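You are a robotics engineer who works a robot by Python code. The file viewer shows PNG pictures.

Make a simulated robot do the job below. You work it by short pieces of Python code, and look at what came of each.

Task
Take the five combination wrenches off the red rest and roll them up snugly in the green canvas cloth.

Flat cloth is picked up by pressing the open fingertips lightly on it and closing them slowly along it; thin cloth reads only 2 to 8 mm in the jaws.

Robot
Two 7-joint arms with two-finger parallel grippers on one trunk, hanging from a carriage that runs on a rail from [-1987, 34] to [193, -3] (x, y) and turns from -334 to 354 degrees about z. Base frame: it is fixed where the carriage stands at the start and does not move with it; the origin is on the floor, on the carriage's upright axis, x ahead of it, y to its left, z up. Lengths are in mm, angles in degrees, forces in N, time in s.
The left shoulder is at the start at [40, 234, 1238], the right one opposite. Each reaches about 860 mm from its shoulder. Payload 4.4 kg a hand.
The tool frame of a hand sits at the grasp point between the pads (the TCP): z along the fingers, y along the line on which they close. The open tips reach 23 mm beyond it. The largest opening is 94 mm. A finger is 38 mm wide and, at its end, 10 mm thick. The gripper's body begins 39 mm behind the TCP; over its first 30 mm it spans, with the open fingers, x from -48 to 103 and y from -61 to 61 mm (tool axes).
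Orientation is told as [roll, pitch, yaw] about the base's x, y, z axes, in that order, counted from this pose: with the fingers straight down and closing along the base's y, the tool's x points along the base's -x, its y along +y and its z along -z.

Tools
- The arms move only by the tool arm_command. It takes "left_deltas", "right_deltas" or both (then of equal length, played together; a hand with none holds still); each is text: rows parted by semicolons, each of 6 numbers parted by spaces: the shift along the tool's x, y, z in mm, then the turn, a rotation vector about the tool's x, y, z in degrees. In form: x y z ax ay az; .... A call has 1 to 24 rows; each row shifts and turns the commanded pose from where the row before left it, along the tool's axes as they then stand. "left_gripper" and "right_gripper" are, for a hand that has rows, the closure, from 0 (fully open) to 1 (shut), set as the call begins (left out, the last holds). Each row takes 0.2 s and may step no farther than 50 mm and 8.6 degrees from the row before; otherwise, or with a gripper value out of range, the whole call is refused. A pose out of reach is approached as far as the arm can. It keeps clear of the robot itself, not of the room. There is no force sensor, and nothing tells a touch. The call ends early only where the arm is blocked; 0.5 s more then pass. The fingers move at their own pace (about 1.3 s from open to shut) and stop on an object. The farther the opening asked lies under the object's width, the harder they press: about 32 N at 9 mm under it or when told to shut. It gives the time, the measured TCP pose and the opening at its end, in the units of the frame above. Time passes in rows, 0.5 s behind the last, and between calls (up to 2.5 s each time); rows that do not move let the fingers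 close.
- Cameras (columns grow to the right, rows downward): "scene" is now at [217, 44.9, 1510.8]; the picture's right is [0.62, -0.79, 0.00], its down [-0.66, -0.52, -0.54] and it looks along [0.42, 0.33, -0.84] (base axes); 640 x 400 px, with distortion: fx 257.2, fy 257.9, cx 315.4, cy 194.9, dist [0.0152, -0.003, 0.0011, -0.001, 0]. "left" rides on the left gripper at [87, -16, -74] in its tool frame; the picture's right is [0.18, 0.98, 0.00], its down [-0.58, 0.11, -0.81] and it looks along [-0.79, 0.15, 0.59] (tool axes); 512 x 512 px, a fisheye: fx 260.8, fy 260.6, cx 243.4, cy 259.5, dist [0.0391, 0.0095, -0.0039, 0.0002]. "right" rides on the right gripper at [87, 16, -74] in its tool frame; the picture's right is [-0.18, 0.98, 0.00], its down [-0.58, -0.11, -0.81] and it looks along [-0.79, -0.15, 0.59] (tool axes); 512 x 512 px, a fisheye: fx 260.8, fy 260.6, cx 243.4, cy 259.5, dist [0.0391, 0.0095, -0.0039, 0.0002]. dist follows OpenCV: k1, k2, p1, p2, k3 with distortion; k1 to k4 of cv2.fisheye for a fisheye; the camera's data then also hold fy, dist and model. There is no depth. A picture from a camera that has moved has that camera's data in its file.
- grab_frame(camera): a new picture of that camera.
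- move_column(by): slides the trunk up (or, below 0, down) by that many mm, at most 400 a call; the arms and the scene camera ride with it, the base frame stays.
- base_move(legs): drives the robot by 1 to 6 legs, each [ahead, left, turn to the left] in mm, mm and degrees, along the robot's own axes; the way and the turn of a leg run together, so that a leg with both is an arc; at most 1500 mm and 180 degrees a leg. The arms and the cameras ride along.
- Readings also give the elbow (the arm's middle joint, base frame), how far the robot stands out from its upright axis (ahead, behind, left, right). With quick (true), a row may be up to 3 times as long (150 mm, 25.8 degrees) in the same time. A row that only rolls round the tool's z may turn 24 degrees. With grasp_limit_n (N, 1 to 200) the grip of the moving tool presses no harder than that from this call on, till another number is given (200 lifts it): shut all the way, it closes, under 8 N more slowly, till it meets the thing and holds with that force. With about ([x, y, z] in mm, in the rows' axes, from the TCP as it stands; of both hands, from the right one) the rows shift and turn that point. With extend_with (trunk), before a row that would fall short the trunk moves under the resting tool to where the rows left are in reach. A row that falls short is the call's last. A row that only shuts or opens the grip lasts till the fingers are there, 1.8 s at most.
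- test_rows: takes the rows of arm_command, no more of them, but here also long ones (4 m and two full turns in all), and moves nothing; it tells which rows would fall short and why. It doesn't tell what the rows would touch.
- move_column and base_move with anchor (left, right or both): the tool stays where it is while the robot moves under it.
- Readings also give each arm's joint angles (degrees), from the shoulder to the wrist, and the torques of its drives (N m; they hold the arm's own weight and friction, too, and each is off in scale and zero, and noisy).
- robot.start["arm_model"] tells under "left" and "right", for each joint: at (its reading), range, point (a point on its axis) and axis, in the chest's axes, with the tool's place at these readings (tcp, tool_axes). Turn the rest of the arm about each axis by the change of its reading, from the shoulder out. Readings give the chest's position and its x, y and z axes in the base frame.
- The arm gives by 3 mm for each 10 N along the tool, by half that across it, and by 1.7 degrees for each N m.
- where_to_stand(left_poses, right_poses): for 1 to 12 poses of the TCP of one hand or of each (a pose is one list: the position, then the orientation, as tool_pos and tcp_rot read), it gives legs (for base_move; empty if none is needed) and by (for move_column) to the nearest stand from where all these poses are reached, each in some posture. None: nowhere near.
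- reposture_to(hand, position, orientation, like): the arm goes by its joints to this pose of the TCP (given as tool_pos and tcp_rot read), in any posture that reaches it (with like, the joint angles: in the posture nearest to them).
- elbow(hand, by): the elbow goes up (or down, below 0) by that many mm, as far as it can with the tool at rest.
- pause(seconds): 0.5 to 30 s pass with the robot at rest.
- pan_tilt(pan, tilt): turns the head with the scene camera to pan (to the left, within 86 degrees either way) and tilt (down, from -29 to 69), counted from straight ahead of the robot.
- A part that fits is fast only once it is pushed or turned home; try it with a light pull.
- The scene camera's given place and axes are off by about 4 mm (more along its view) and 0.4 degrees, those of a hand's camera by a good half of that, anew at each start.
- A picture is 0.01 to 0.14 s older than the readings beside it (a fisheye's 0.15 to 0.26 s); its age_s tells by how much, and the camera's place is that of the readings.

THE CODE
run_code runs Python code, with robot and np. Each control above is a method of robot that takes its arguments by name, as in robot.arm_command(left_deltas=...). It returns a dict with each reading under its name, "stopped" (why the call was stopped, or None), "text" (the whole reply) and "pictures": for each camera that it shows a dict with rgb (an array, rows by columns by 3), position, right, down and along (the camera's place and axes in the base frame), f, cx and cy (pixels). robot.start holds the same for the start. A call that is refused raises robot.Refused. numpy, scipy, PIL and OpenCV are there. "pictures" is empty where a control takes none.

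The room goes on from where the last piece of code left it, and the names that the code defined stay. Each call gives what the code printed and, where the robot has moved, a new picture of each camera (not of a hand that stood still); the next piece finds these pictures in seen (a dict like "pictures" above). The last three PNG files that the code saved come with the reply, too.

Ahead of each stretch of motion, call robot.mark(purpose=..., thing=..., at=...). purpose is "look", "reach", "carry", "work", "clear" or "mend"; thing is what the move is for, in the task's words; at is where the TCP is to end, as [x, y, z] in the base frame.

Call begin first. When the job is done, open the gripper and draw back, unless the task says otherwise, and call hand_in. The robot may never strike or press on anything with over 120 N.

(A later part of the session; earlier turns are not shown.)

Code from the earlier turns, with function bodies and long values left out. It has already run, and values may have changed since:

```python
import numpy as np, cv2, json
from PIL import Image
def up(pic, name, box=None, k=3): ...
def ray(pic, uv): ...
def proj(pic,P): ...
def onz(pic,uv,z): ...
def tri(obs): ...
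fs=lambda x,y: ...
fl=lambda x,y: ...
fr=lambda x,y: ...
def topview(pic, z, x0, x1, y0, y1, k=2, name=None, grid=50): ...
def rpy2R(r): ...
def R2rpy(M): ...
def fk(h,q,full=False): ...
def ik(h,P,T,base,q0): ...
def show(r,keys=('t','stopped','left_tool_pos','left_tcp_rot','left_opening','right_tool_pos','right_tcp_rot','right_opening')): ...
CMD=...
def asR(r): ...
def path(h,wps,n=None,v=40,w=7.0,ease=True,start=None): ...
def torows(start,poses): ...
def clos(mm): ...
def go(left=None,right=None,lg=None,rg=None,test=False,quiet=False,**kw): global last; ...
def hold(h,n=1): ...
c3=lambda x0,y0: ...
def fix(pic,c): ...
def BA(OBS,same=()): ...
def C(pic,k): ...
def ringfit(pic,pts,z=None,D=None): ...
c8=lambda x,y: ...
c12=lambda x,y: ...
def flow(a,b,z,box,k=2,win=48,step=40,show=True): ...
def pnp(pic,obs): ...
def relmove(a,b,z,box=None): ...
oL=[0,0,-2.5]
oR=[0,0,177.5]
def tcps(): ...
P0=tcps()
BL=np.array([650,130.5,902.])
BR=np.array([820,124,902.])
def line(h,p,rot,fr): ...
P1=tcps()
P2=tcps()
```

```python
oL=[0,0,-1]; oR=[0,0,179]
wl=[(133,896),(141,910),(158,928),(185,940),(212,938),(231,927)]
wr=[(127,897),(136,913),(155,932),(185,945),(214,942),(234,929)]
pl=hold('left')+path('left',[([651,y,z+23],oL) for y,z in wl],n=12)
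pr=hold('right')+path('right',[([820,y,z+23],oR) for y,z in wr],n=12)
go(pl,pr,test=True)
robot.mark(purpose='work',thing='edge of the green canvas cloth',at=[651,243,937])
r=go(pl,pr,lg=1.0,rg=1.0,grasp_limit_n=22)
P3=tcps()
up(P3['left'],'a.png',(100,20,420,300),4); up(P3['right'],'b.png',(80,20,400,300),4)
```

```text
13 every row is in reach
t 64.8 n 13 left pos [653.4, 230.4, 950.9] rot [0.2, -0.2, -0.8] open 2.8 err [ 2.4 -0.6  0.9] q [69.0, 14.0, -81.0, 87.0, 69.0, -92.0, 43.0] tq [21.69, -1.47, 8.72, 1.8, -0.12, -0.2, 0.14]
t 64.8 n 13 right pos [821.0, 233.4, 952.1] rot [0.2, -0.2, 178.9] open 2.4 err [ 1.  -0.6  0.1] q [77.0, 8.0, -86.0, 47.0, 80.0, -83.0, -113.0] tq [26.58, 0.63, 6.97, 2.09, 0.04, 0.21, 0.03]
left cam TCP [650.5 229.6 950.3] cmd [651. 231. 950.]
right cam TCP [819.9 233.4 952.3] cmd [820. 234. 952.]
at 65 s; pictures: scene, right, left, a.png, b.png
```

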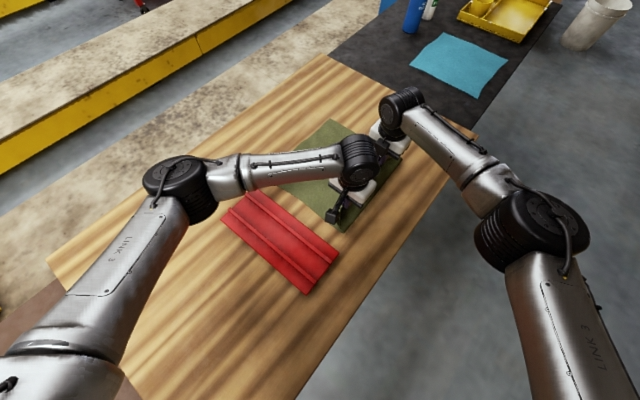

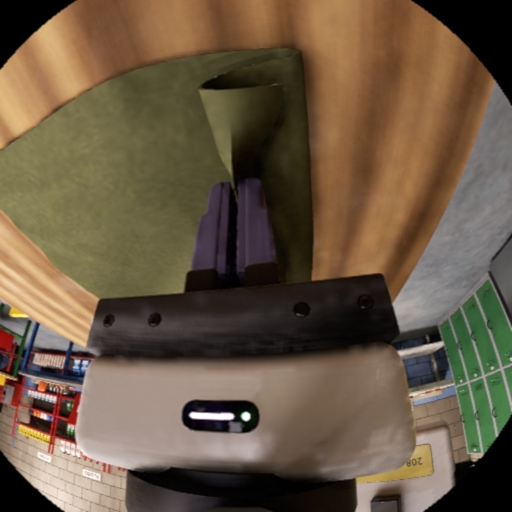

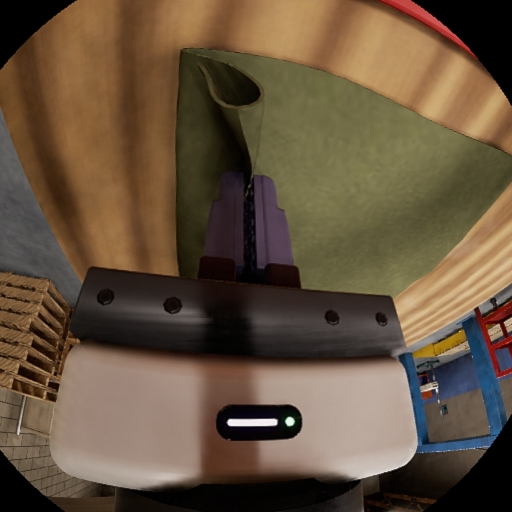

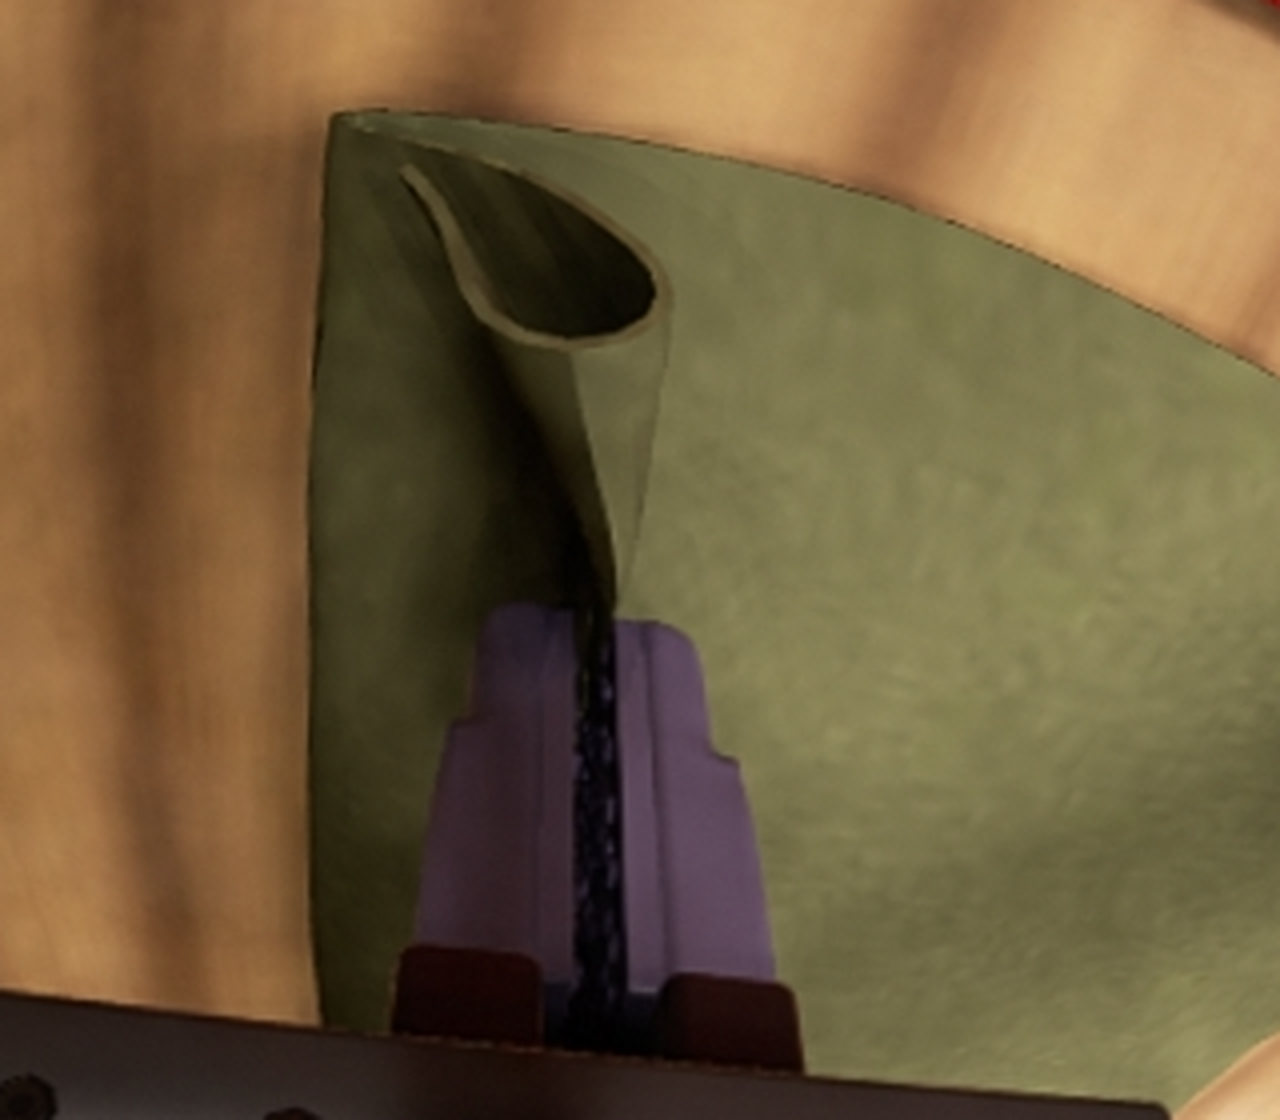

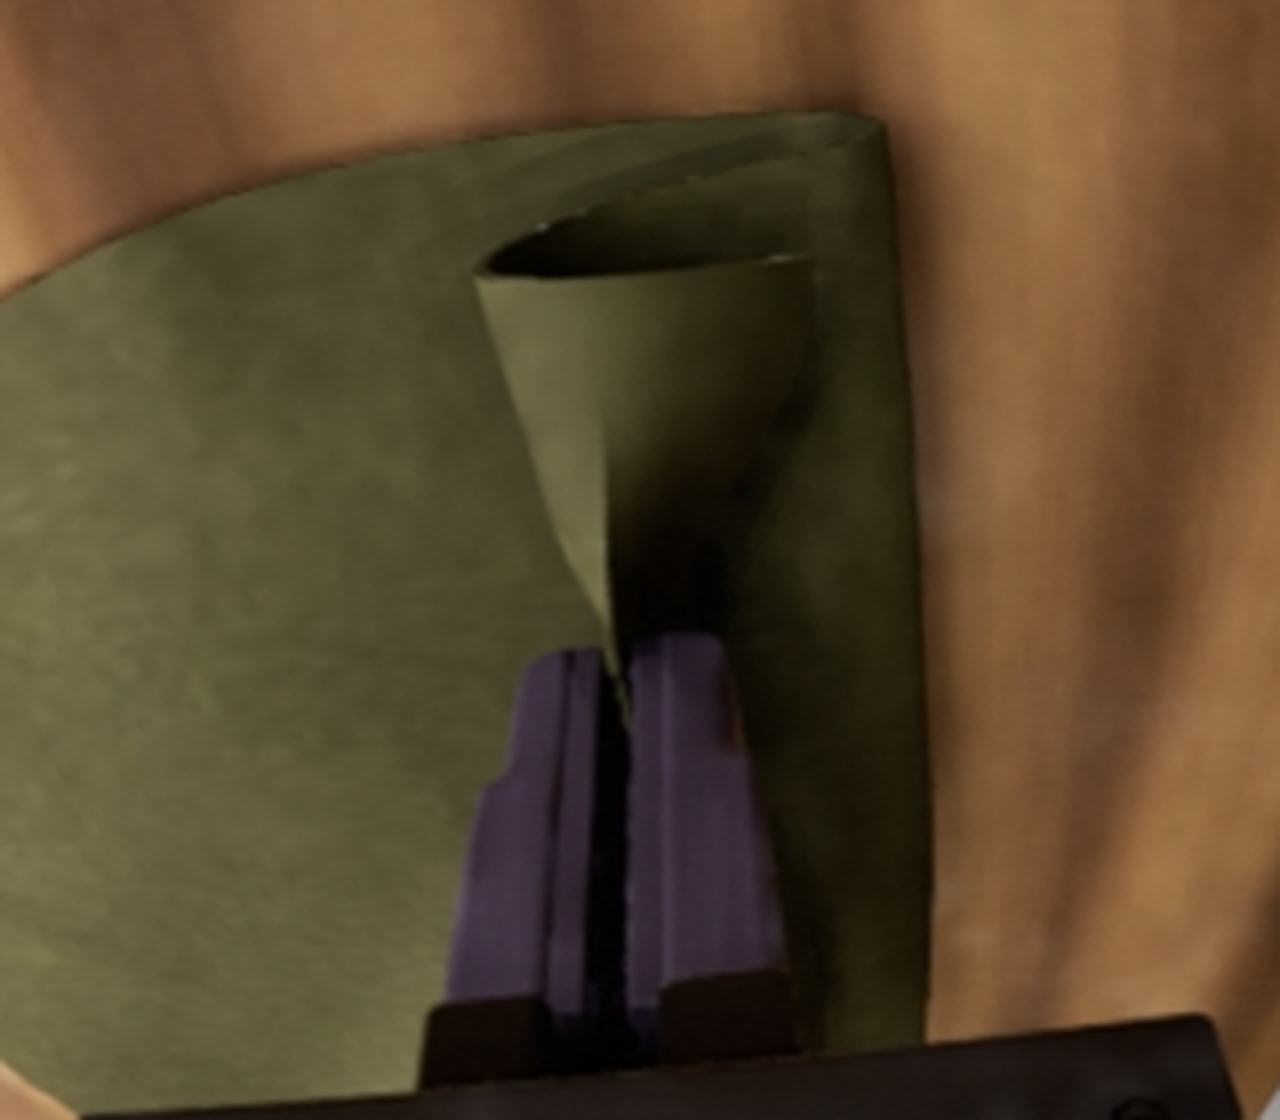

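```python
topview(C(P3['left'],'L'),888,570,760,160,300,5,'a.png',grid=10);topview(C(P3['right'],'R'),888,700,900,160,300,5,'b.png',grid=10);
```

```text
at 65 s; pictures: a.png, b.png
```

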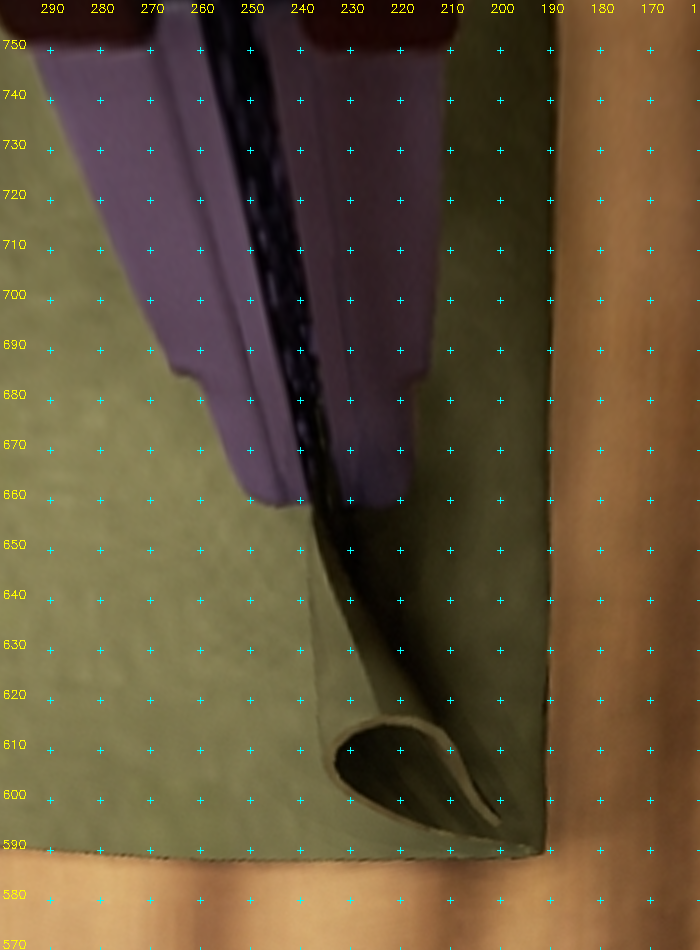

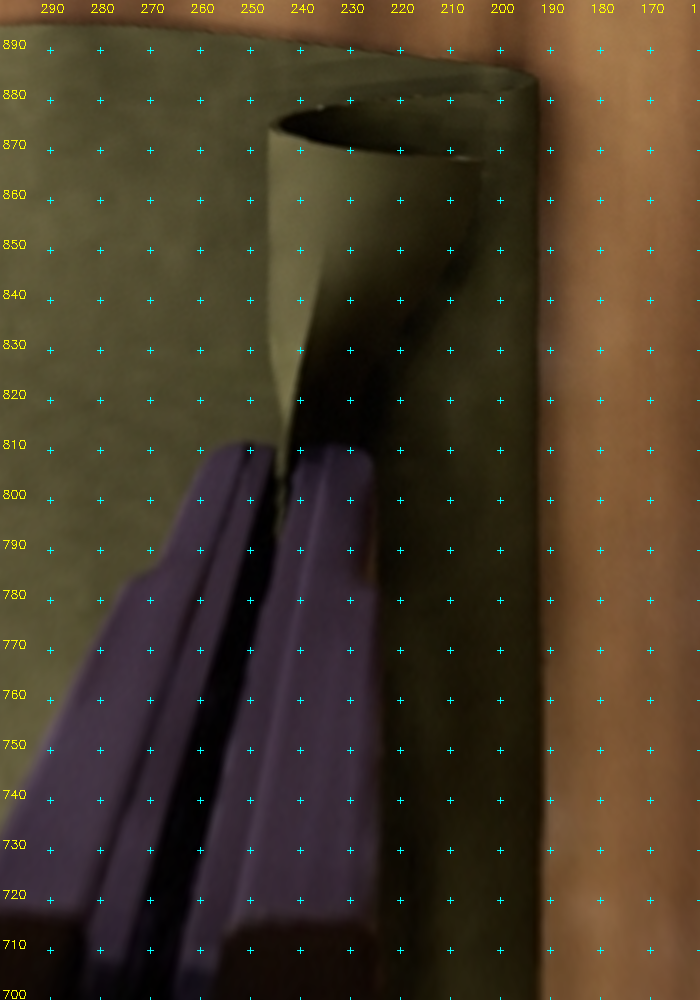

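```python
pl=path('left',[([651,244,938],oL),([651,250,926],oL)],n=4)
pr=path('right',[([820,247,939],oR),([820,253,926],oR)],n=4)
r=go(pl,pr)
P4=tcps()
up(P4['left'],'a.png',(100,20,420,300),4); up(P4['right'],'b.png',(80,20,400,300),4)
```

```text
t 67.0 n 4 left pos [653.2, 250.8, 929.2] rot [0.0, -0.5, -0.8] open 2.8 err [2.2 0.8 3.2] q [67.0, 16.0, -81.0, 86.0, 67.0, -90.0, 40.0] tq [19.14, -2.0, 6.61, 2.05, 0.1, -0.07, 0.16]
t 67.0 n 4 right pos [820.4, 251.8, 926.6] rot [0.2, -0.1, 178.9] open 2.4 err [ 0.4 -1.2  0.6] q [75.0, 2.0, -86.0, 37.0, 79.0, -80.0, -116.0] tq [25.74, 0.14, 5.72, 0.29, 0.15, -0.08, 0.11]
left cam TCP [651.8 249.1 928.2] cmd [651. 250. 926.]
right cam TCP [819.4 251.8 925.3] cmd [820. 253. 926.]
at 67 s; pictures: scene, right, left, a.png, b.png
```

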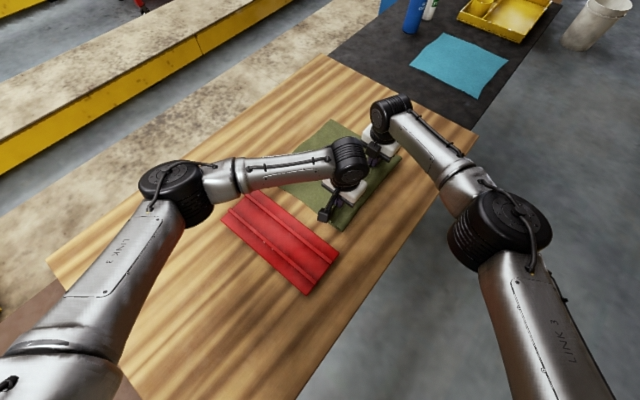

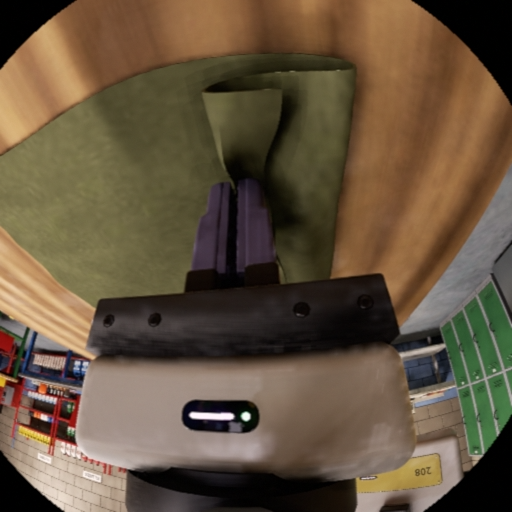

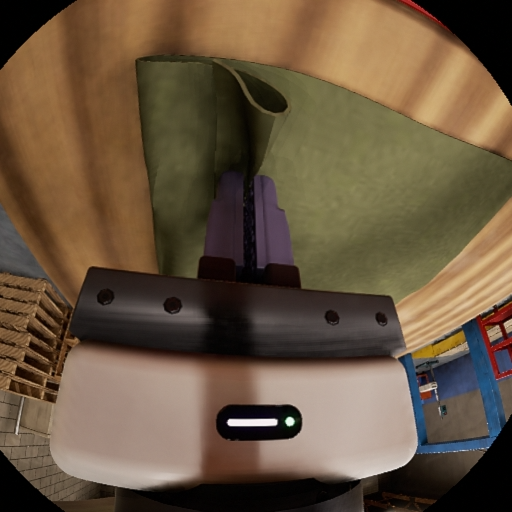

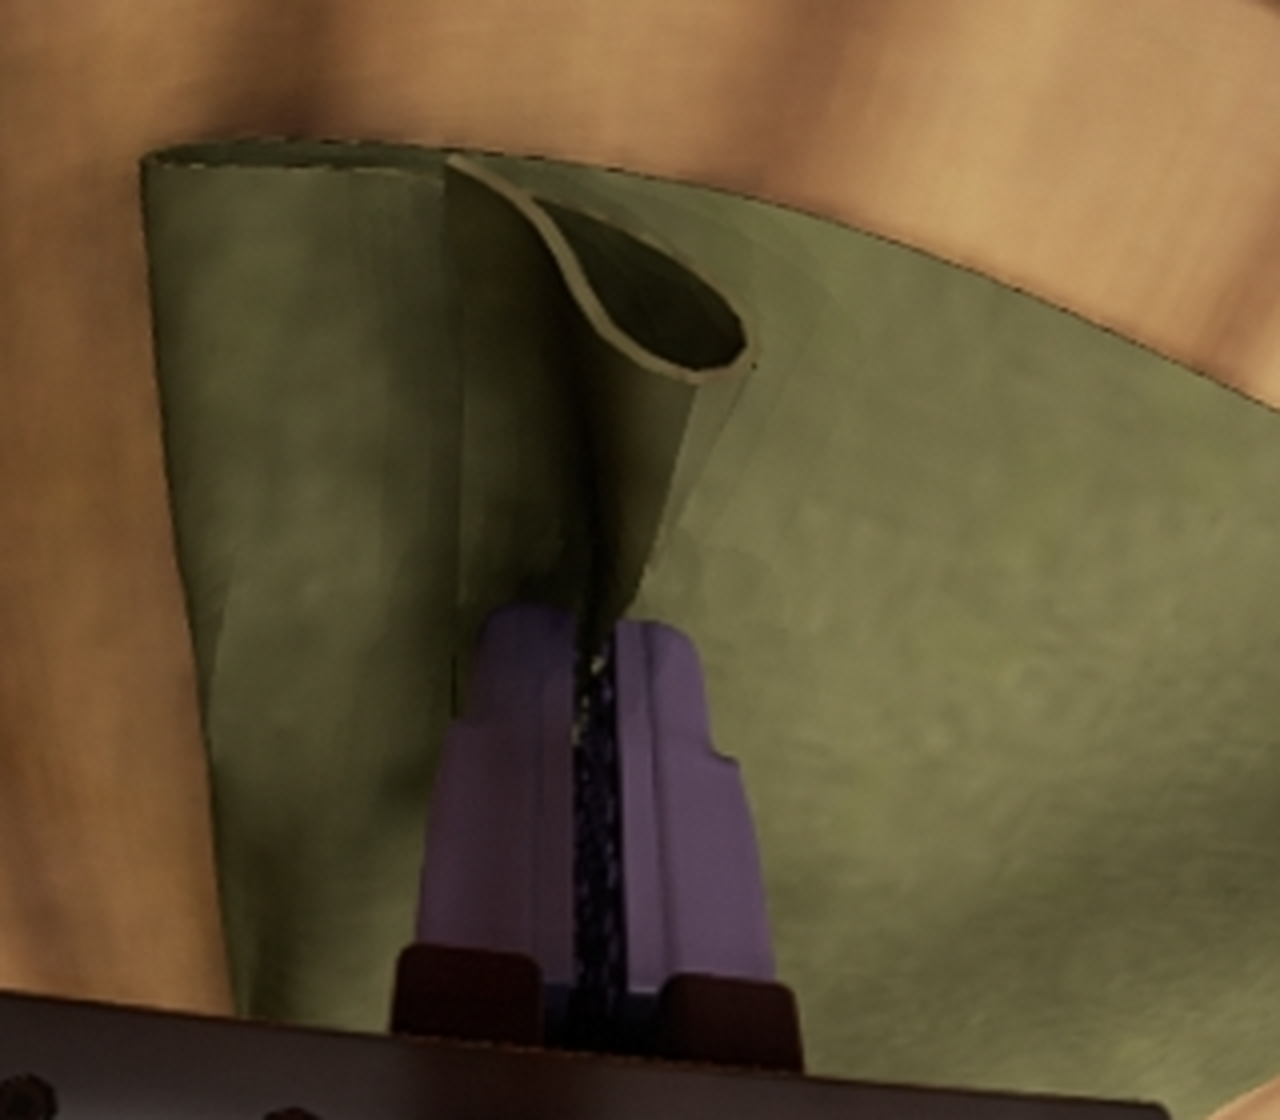

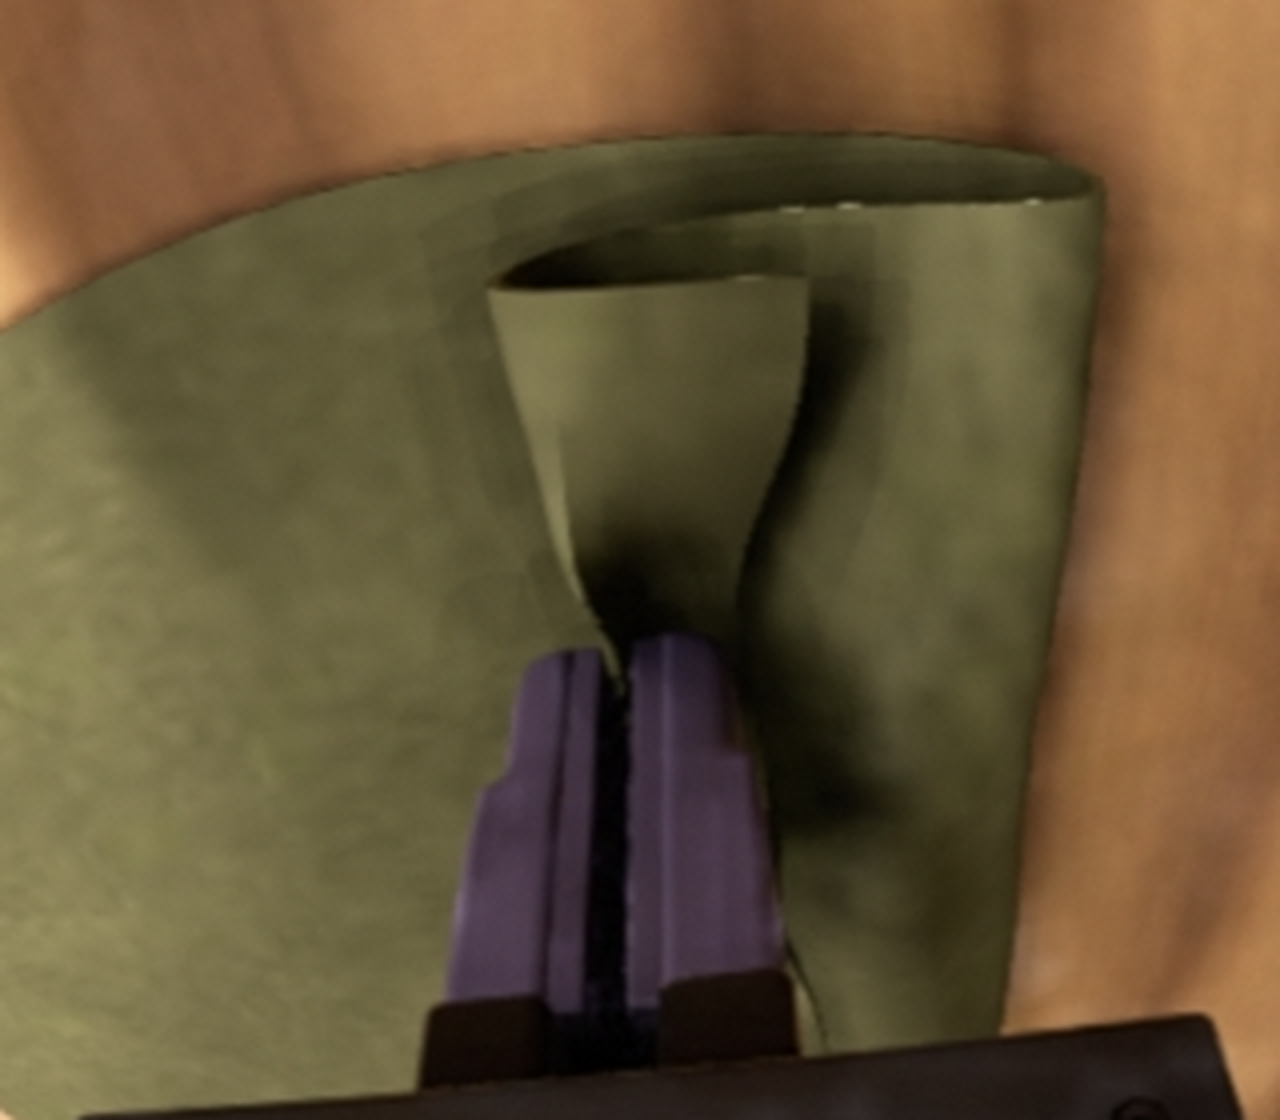

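```python
robot.mark(purpose='clear',thing='edge of the green canvas cloth',at=[665,250,975])
pl=[(np.array(p,float),rpy2R(oL)) for p in ([651,252,930],[651,254,932],[651,255,933],[651,257,940],[653,256,955],[660,250,970],[665,245,976])]
pr=[(np.array(p,float),rpy2R(oR)) for p in ([820,254,928],[820,255,929],[820,256,931],[820,256,939],[821,251,955],[825,235,971],[829,222,978])]
r=go(pl,pr,lg=clos(26),rg=clos(26))
P5=tcps()
up(P5['left'],'a.png',(100,20,420,300),4); up(P5['right'],'b.png',(80,20,400,300),4)
```

```text
t 69.7 n 7 left pos [665.1, 242.8, 976.2] rot [-0.2, -0.1, -0.7] open 26.0 err [ 0.1 -2.2  0.2] q [70.0, 14.0, -79.0, 85.0, 71.0, -94.0, 41.0] tq [21.79, -1.42, 8.3, 1.4, -0.05, -0.22, 0.14]
t 69.7 n 7 right pos [828.4, 222.0, 978.7] rot [0.1, -0.1, 178.9] open 26.5 err [-0.6 -0.   0.7] q [79.0, 10.0, -84.0, 50.0, 79.0, -86.0, -112.0] tq [27.6, 0.62, 6.96, 1.63, 0.07, 0.21, 0.04]
left cam TCP [665.  243.5 976.1] cmd [665. 245. 976.]
right cam TCP [828.5 221.2 979.6] cmd [829. 222. 978.]
at 70 s; pictures: scene, right, left, a.png, b.png
```

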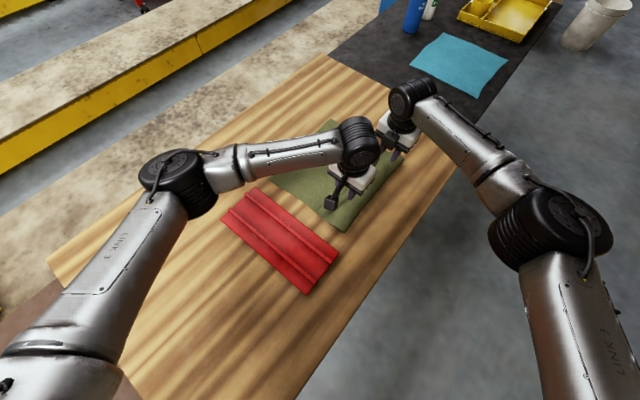

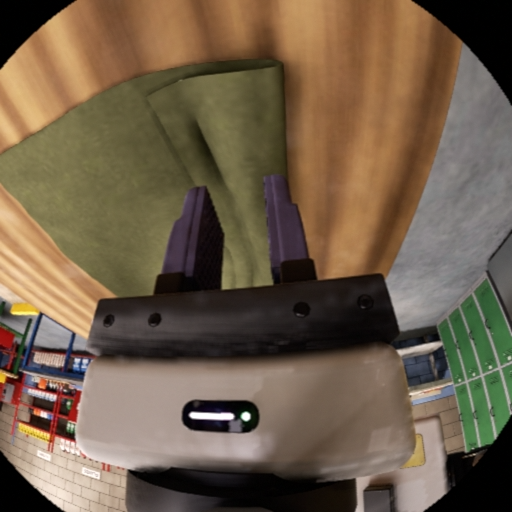

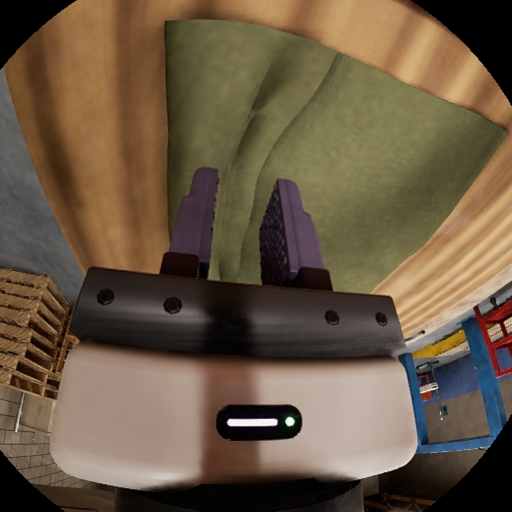

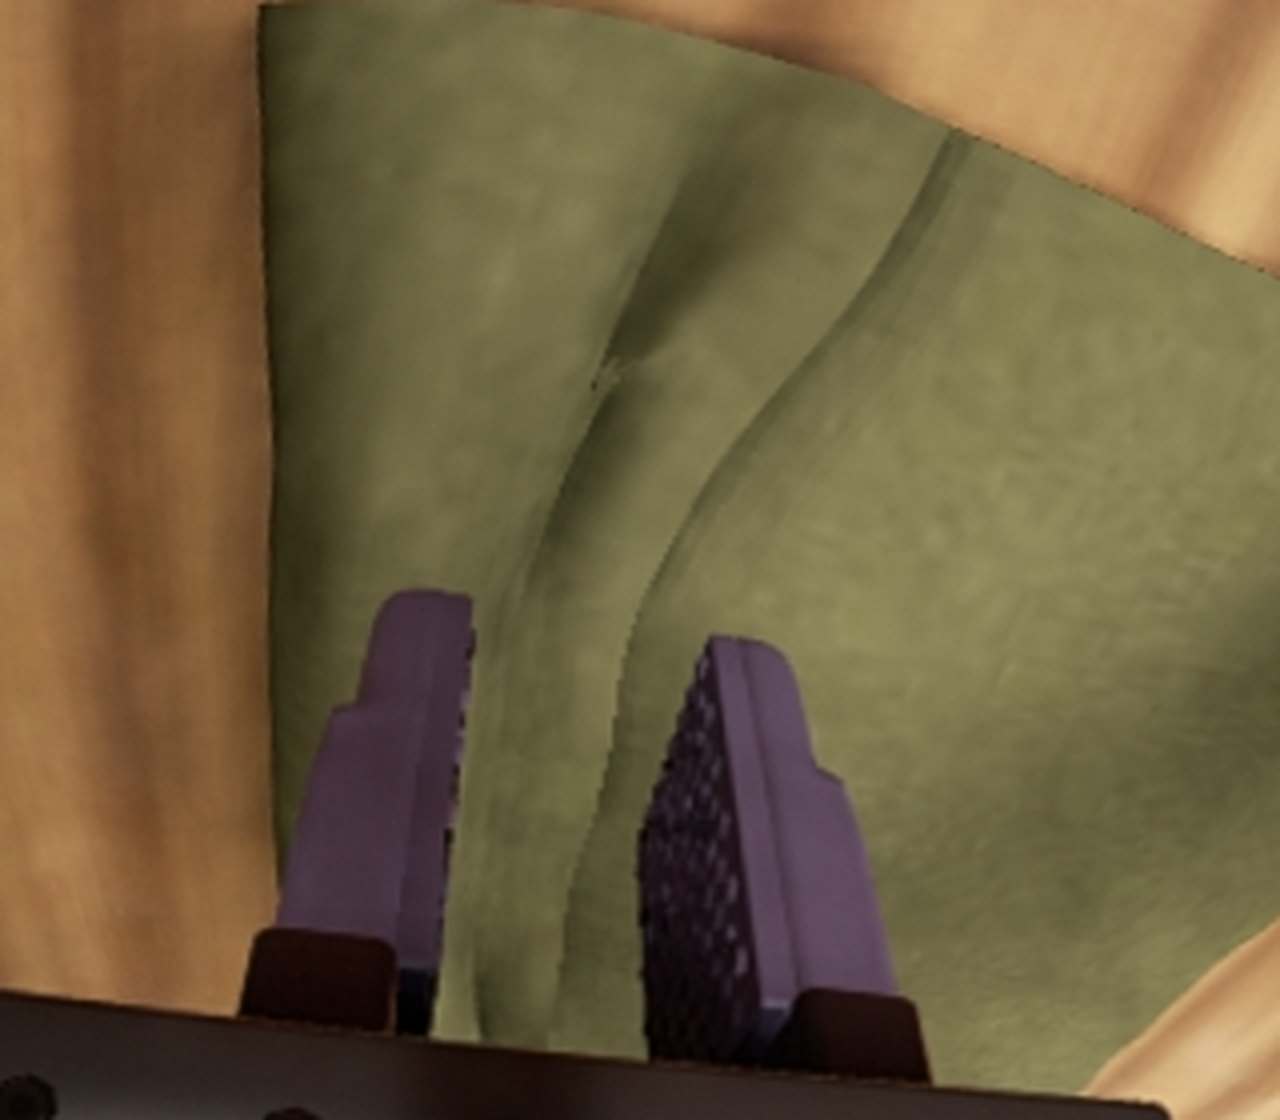

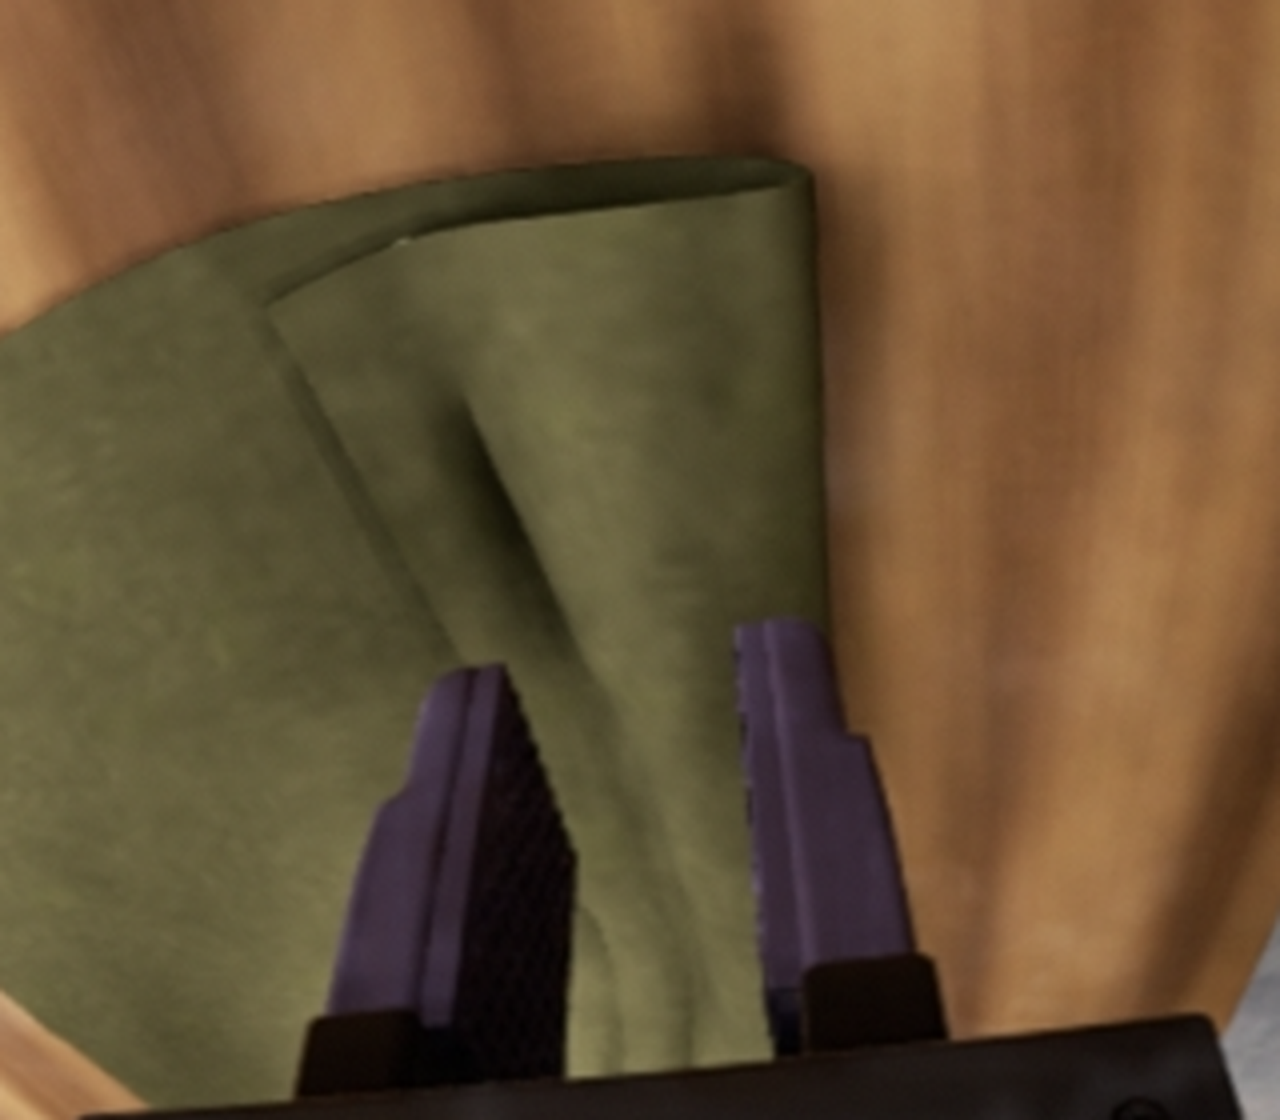

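```python
a=topview(C(P5['left'],'L'),888,570,900,160,340,3.2,None,grid=20);b=topview(C(P5['right'],'R'),888,570,900,160,340,3.2,None,grid=20)
Image.fromarray(np.hstack([a,b])).save('a.png')
def sweep(pics,box,zs,k=1.5,win=13,masks=None):
    cost=[]
    for z in zs:
        ims=[]
        for p in pics:
            g=cv2.cvtColor(topview(p,z,*box,k,None,0),cv2.COLOR_RGB2GRAY).astype(np.float32)
            g=cv2.GaussianBlur(g,(0,0),1.0)-cv2.GaussianBlur(g,(0,0),4*k); ims.append(g)
        A,B=ims; f=lambda x:cv2.GaussianBlur(x,(0,0),win/2.5)
        cost.append(f(A*B)/np.sqrt(f(A*A)*f(B*B)+1e-3))
    c=np.array(cost); return np.array(zs)[c.argmax(0)],c.max(0)
box=(570,900,160,340)
H,Q=sweep([C(P4['left'],'L'),C(P5['left'],'L')],box,np.arange(876,925,1.))
H,Q=sweep([C(P5['right'],'R'),C(P5['left'],'L')],box,np.arange(876,925,1.),win=16)
col=cv2.applyColorMap(((H-876)*5).astype(np.uint8),cv2.COLORMAP_JET)[...,::-1]*(Q>.5)[...,None]
Image.fromarray(col.astype(np.uint8)).resize((540,990),0).save('b.png')
up(seen['scene'],'c.png',(250,100,450,260),6)
```

```text
at 70 s; pictures: a.png, b.png, c.png
```

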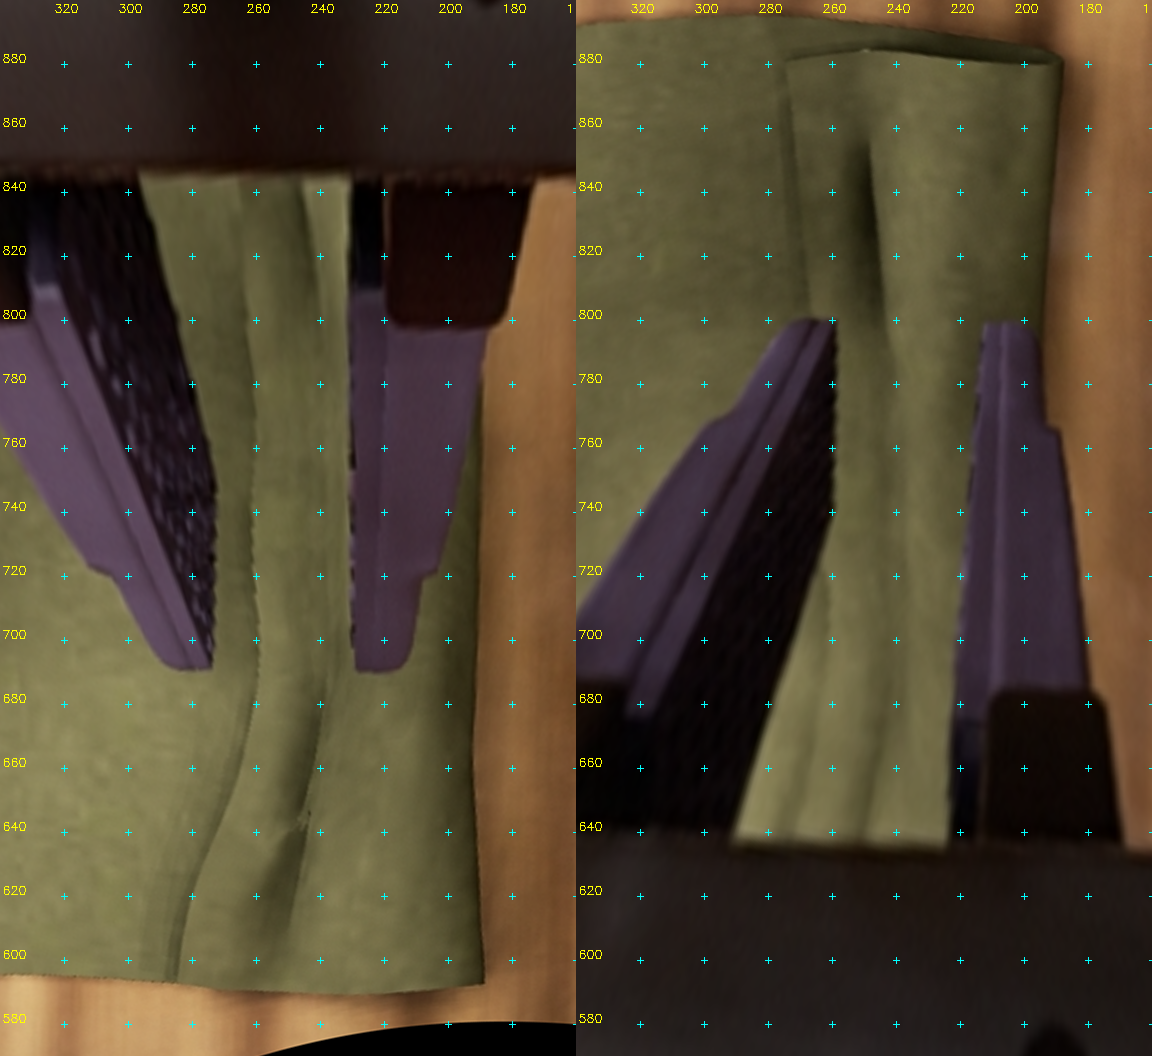

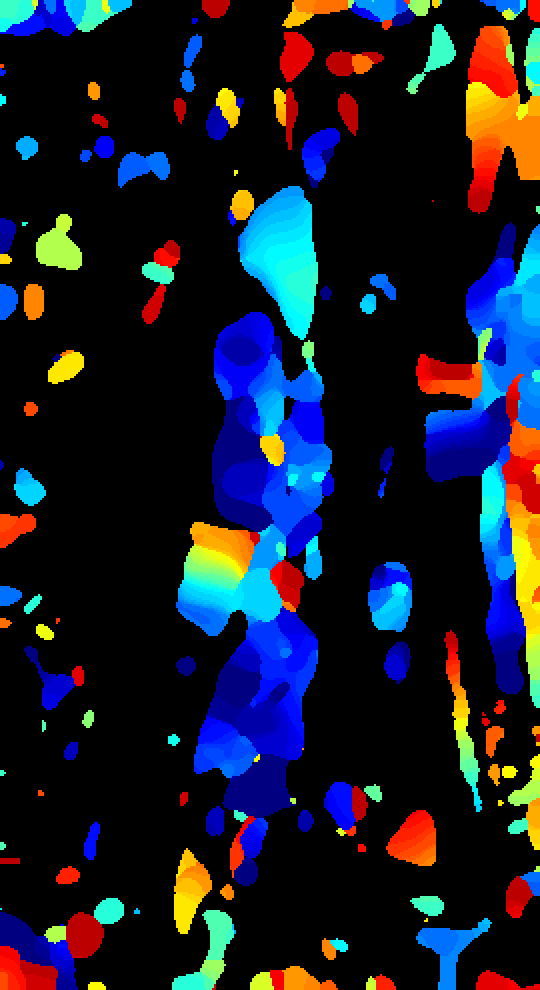

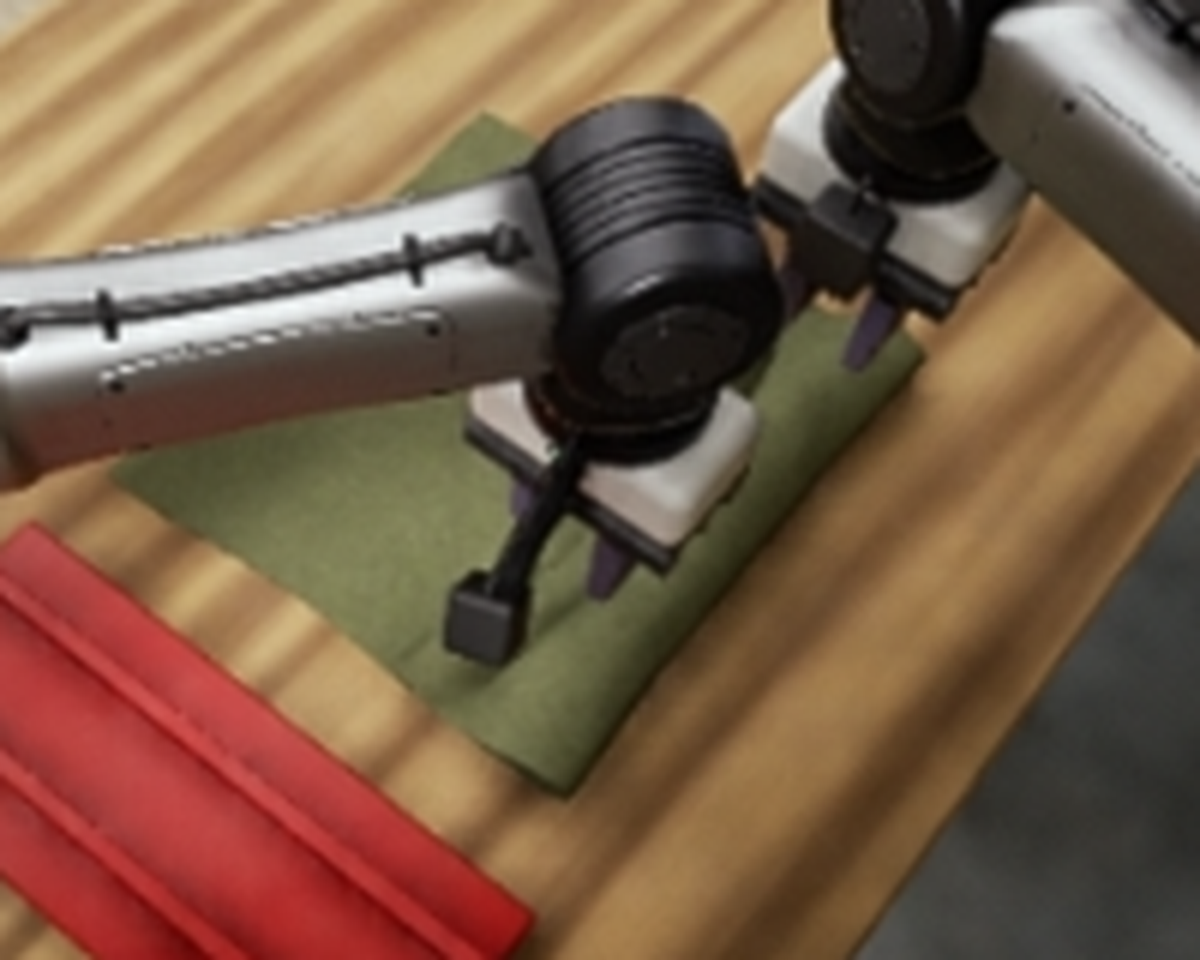

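```python
o=[0,0,0]
pr=path('right',[([865,150,1000],[0,0,168]),([925,60,1000],[0,0,150])],n=7)
pl=hold('left')+path('left',[([733,214,952],o)],n=6)
go(pl,pr,test=True)
robot.mark(purpose='reach',thing='wrenches in the green canvas cloth',at=[733,214,907])
r=go(pl,pr,lg=clos(60),rg=clos(26))
P6=tcps()
up(P6['left'],'a.png',(100,20,420,300),4); up(P6['right'],'b.png',(0,40,400,300),3)
```

```text
7 every row is in reach
t 71.6 n 7 left pos [733.6, 213.1, 953.7] rot [-0.1, -0.2, 0.2] open 59.9 err [ 0.6 -0.9  1.7] q [72.0, 2.0, -81.0, 63.0, 70.0, -89.0, 33.0] tq [23.7, -2.12, 7.25, 1.99, -0.17, -0.12, 0.16]
t 71.6 n 7 right pos [926.5, 60.3, 1000.3] rot [-0.2, -0.1, 149.8] open 26.5 err [1.5 0.3 0.3] q [80.0, 28.0, -83.0, 52.0, 82.0, -86.0, -99.0] tq [26.76, 2.05, 7.39, 1.8, -0.06, 0.16, 0.12]
left cam TCP [732.5 211.2 952.6] cmd [733. 214. 952.]
right cam TCP [ 925.9   59.  1001.1] cmd [ 925.   60. 1000.]
at 72 s; pictures: scene, right, left, a.png, b.png
```

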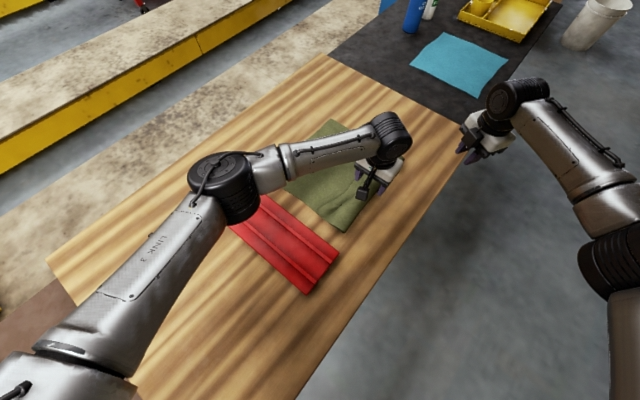

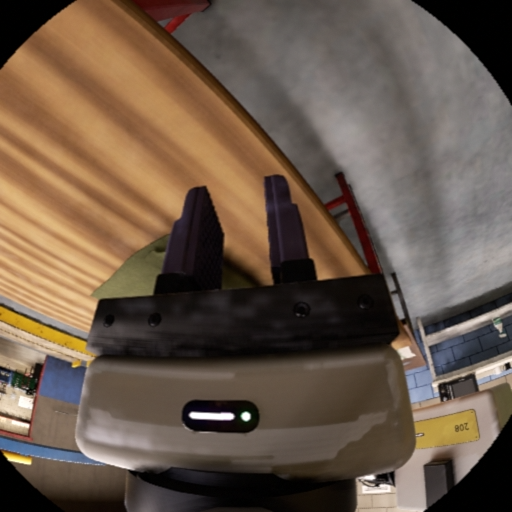

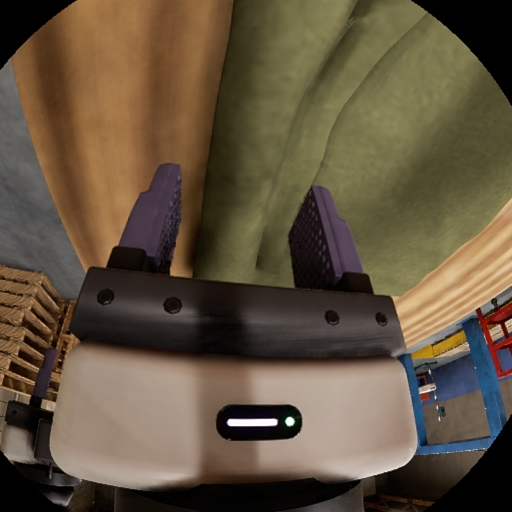

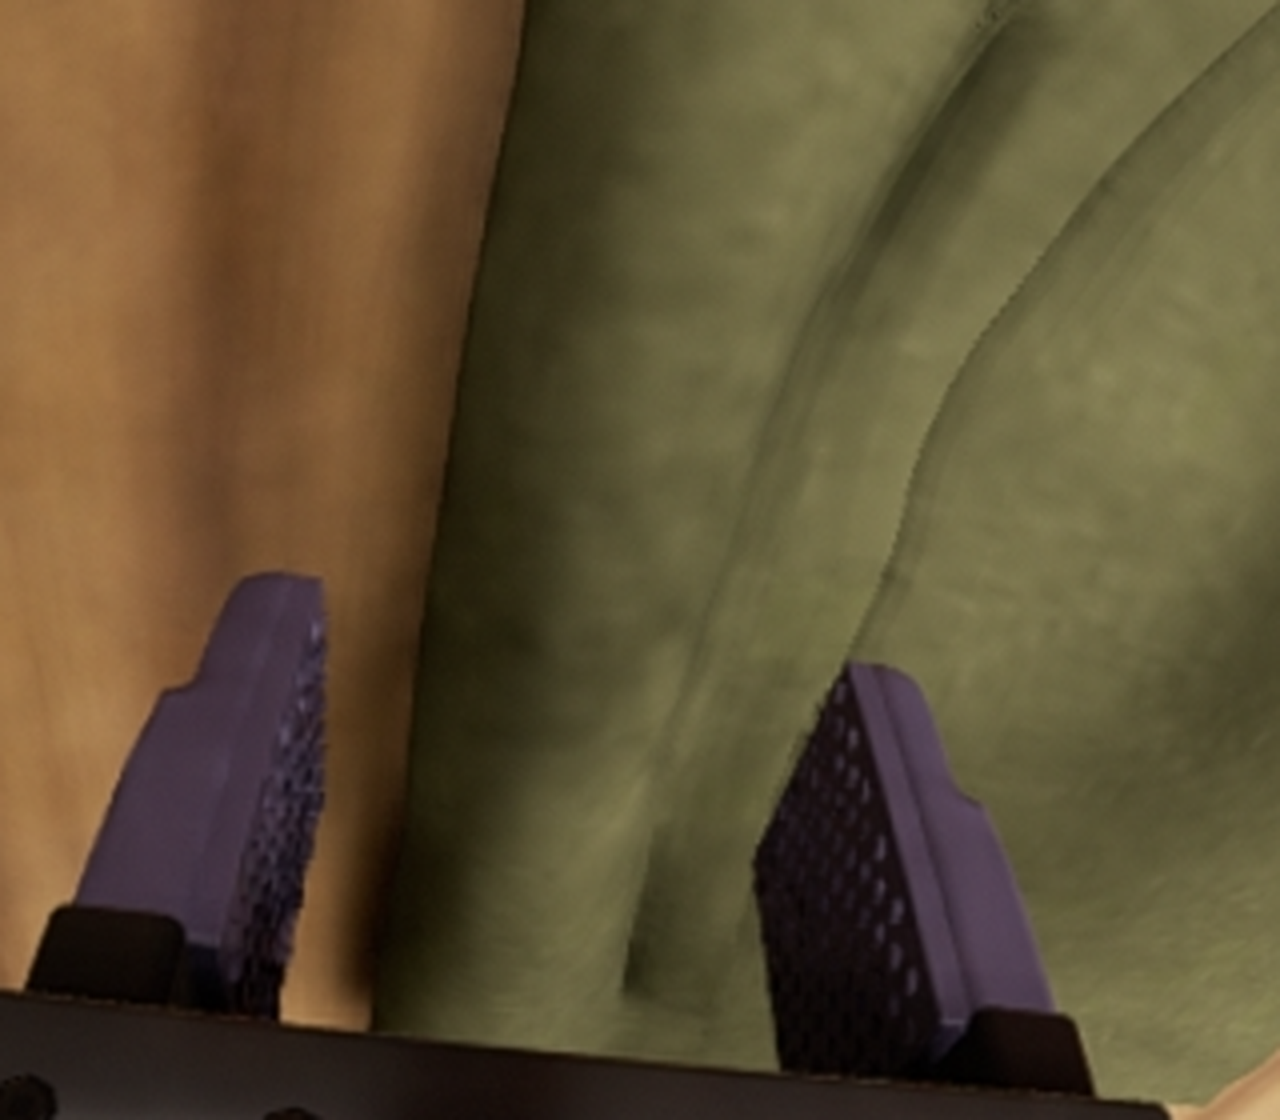

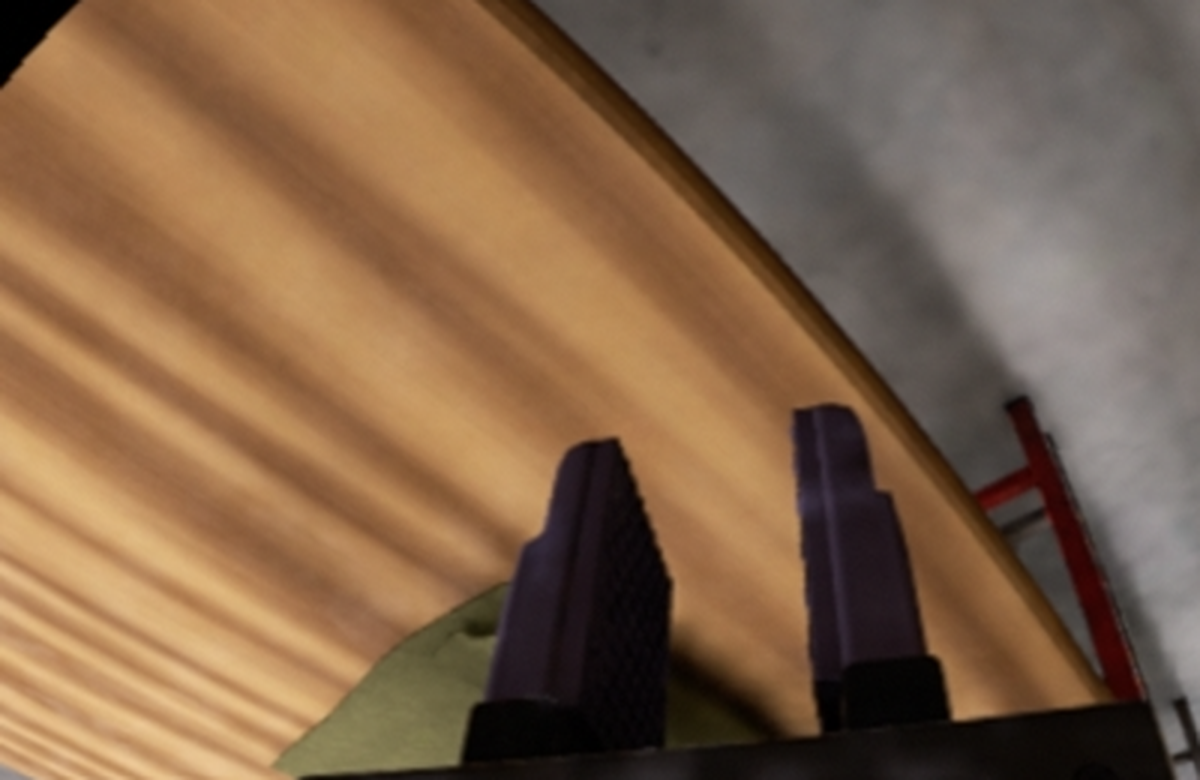

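```python
def profile(pa,pb,x0,x1,y0,y1,zs=np.arange(874,935,1.),k=2,name='a.png',sy=2.5):
    """cross-section (y,z) of a shape that runs along x: correlation over strips along x, with small free shifts"""
    M=[]
    for z in zs:
        ims=[]
        for p in (pa,pb):
            g=cv2.cvtColor(topview(p,z,x0-12,x1+12,y0,y1,k,None,0),cv2.COLOR_RGB2GRAY).astype(np.float32)
            g=np.log(g+8); g=cv2.GaussianBlur(g,(0,0),1.0); g=g-cv2.GaussianBlur(g,(1,0),sigmaX=0.01,sigmaY=3*k); ims.append(g[12*k:-12*k])
        A,B=ims; f=lambda x:cv2.GaussianBlur(x.sum(0)[None],(0,1),sy*k)[0]
        M.append(f(A*B)/np.sqrt(f(A*A)*f(B*B)+1e-9))
    M=np.array(M)[::-1]
    im=cv2.applyColorMap((np.clip(M,0,1)*255).astype(np.uint8),cv2.COLORMAP_INFERNO)[...,::-1]
    im=cv2.resize(im,(int((y1-y0)*8),len(zs)*8),interpolation=cv2.INTER_LINEAR)
    for y in range(int(y0//10+1)*10,int(y1),10): cv2.putText(im,str(y),(int((y1-y)*8)-12,12),0,.4,(0,255,255),1); cv2.line(im,(int((y1-y)*8),14),(int((y1-y)*8),22),(0,255,255))
    for z in range(880,int(zs[-1]),10): cv2.putText(im,str(z),(2,int((zs[-1]-z+.5)*8)+4),0,.4,(0,255,255),1)
    if name: Image.fromarray(im).save(name)
    return im
a=profile(C(P5['left'],'L'),C(P6['left'],'L'),645,675,180,320,name=None)
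b=profile(C(P5['right'],'R'),C(P6['left'],'L'),710,770,180,320,name=None)
Image.fromarray(np.vstack([a,b])).save('a.png')
```

```text
at 72 s; pictures: a.png
```

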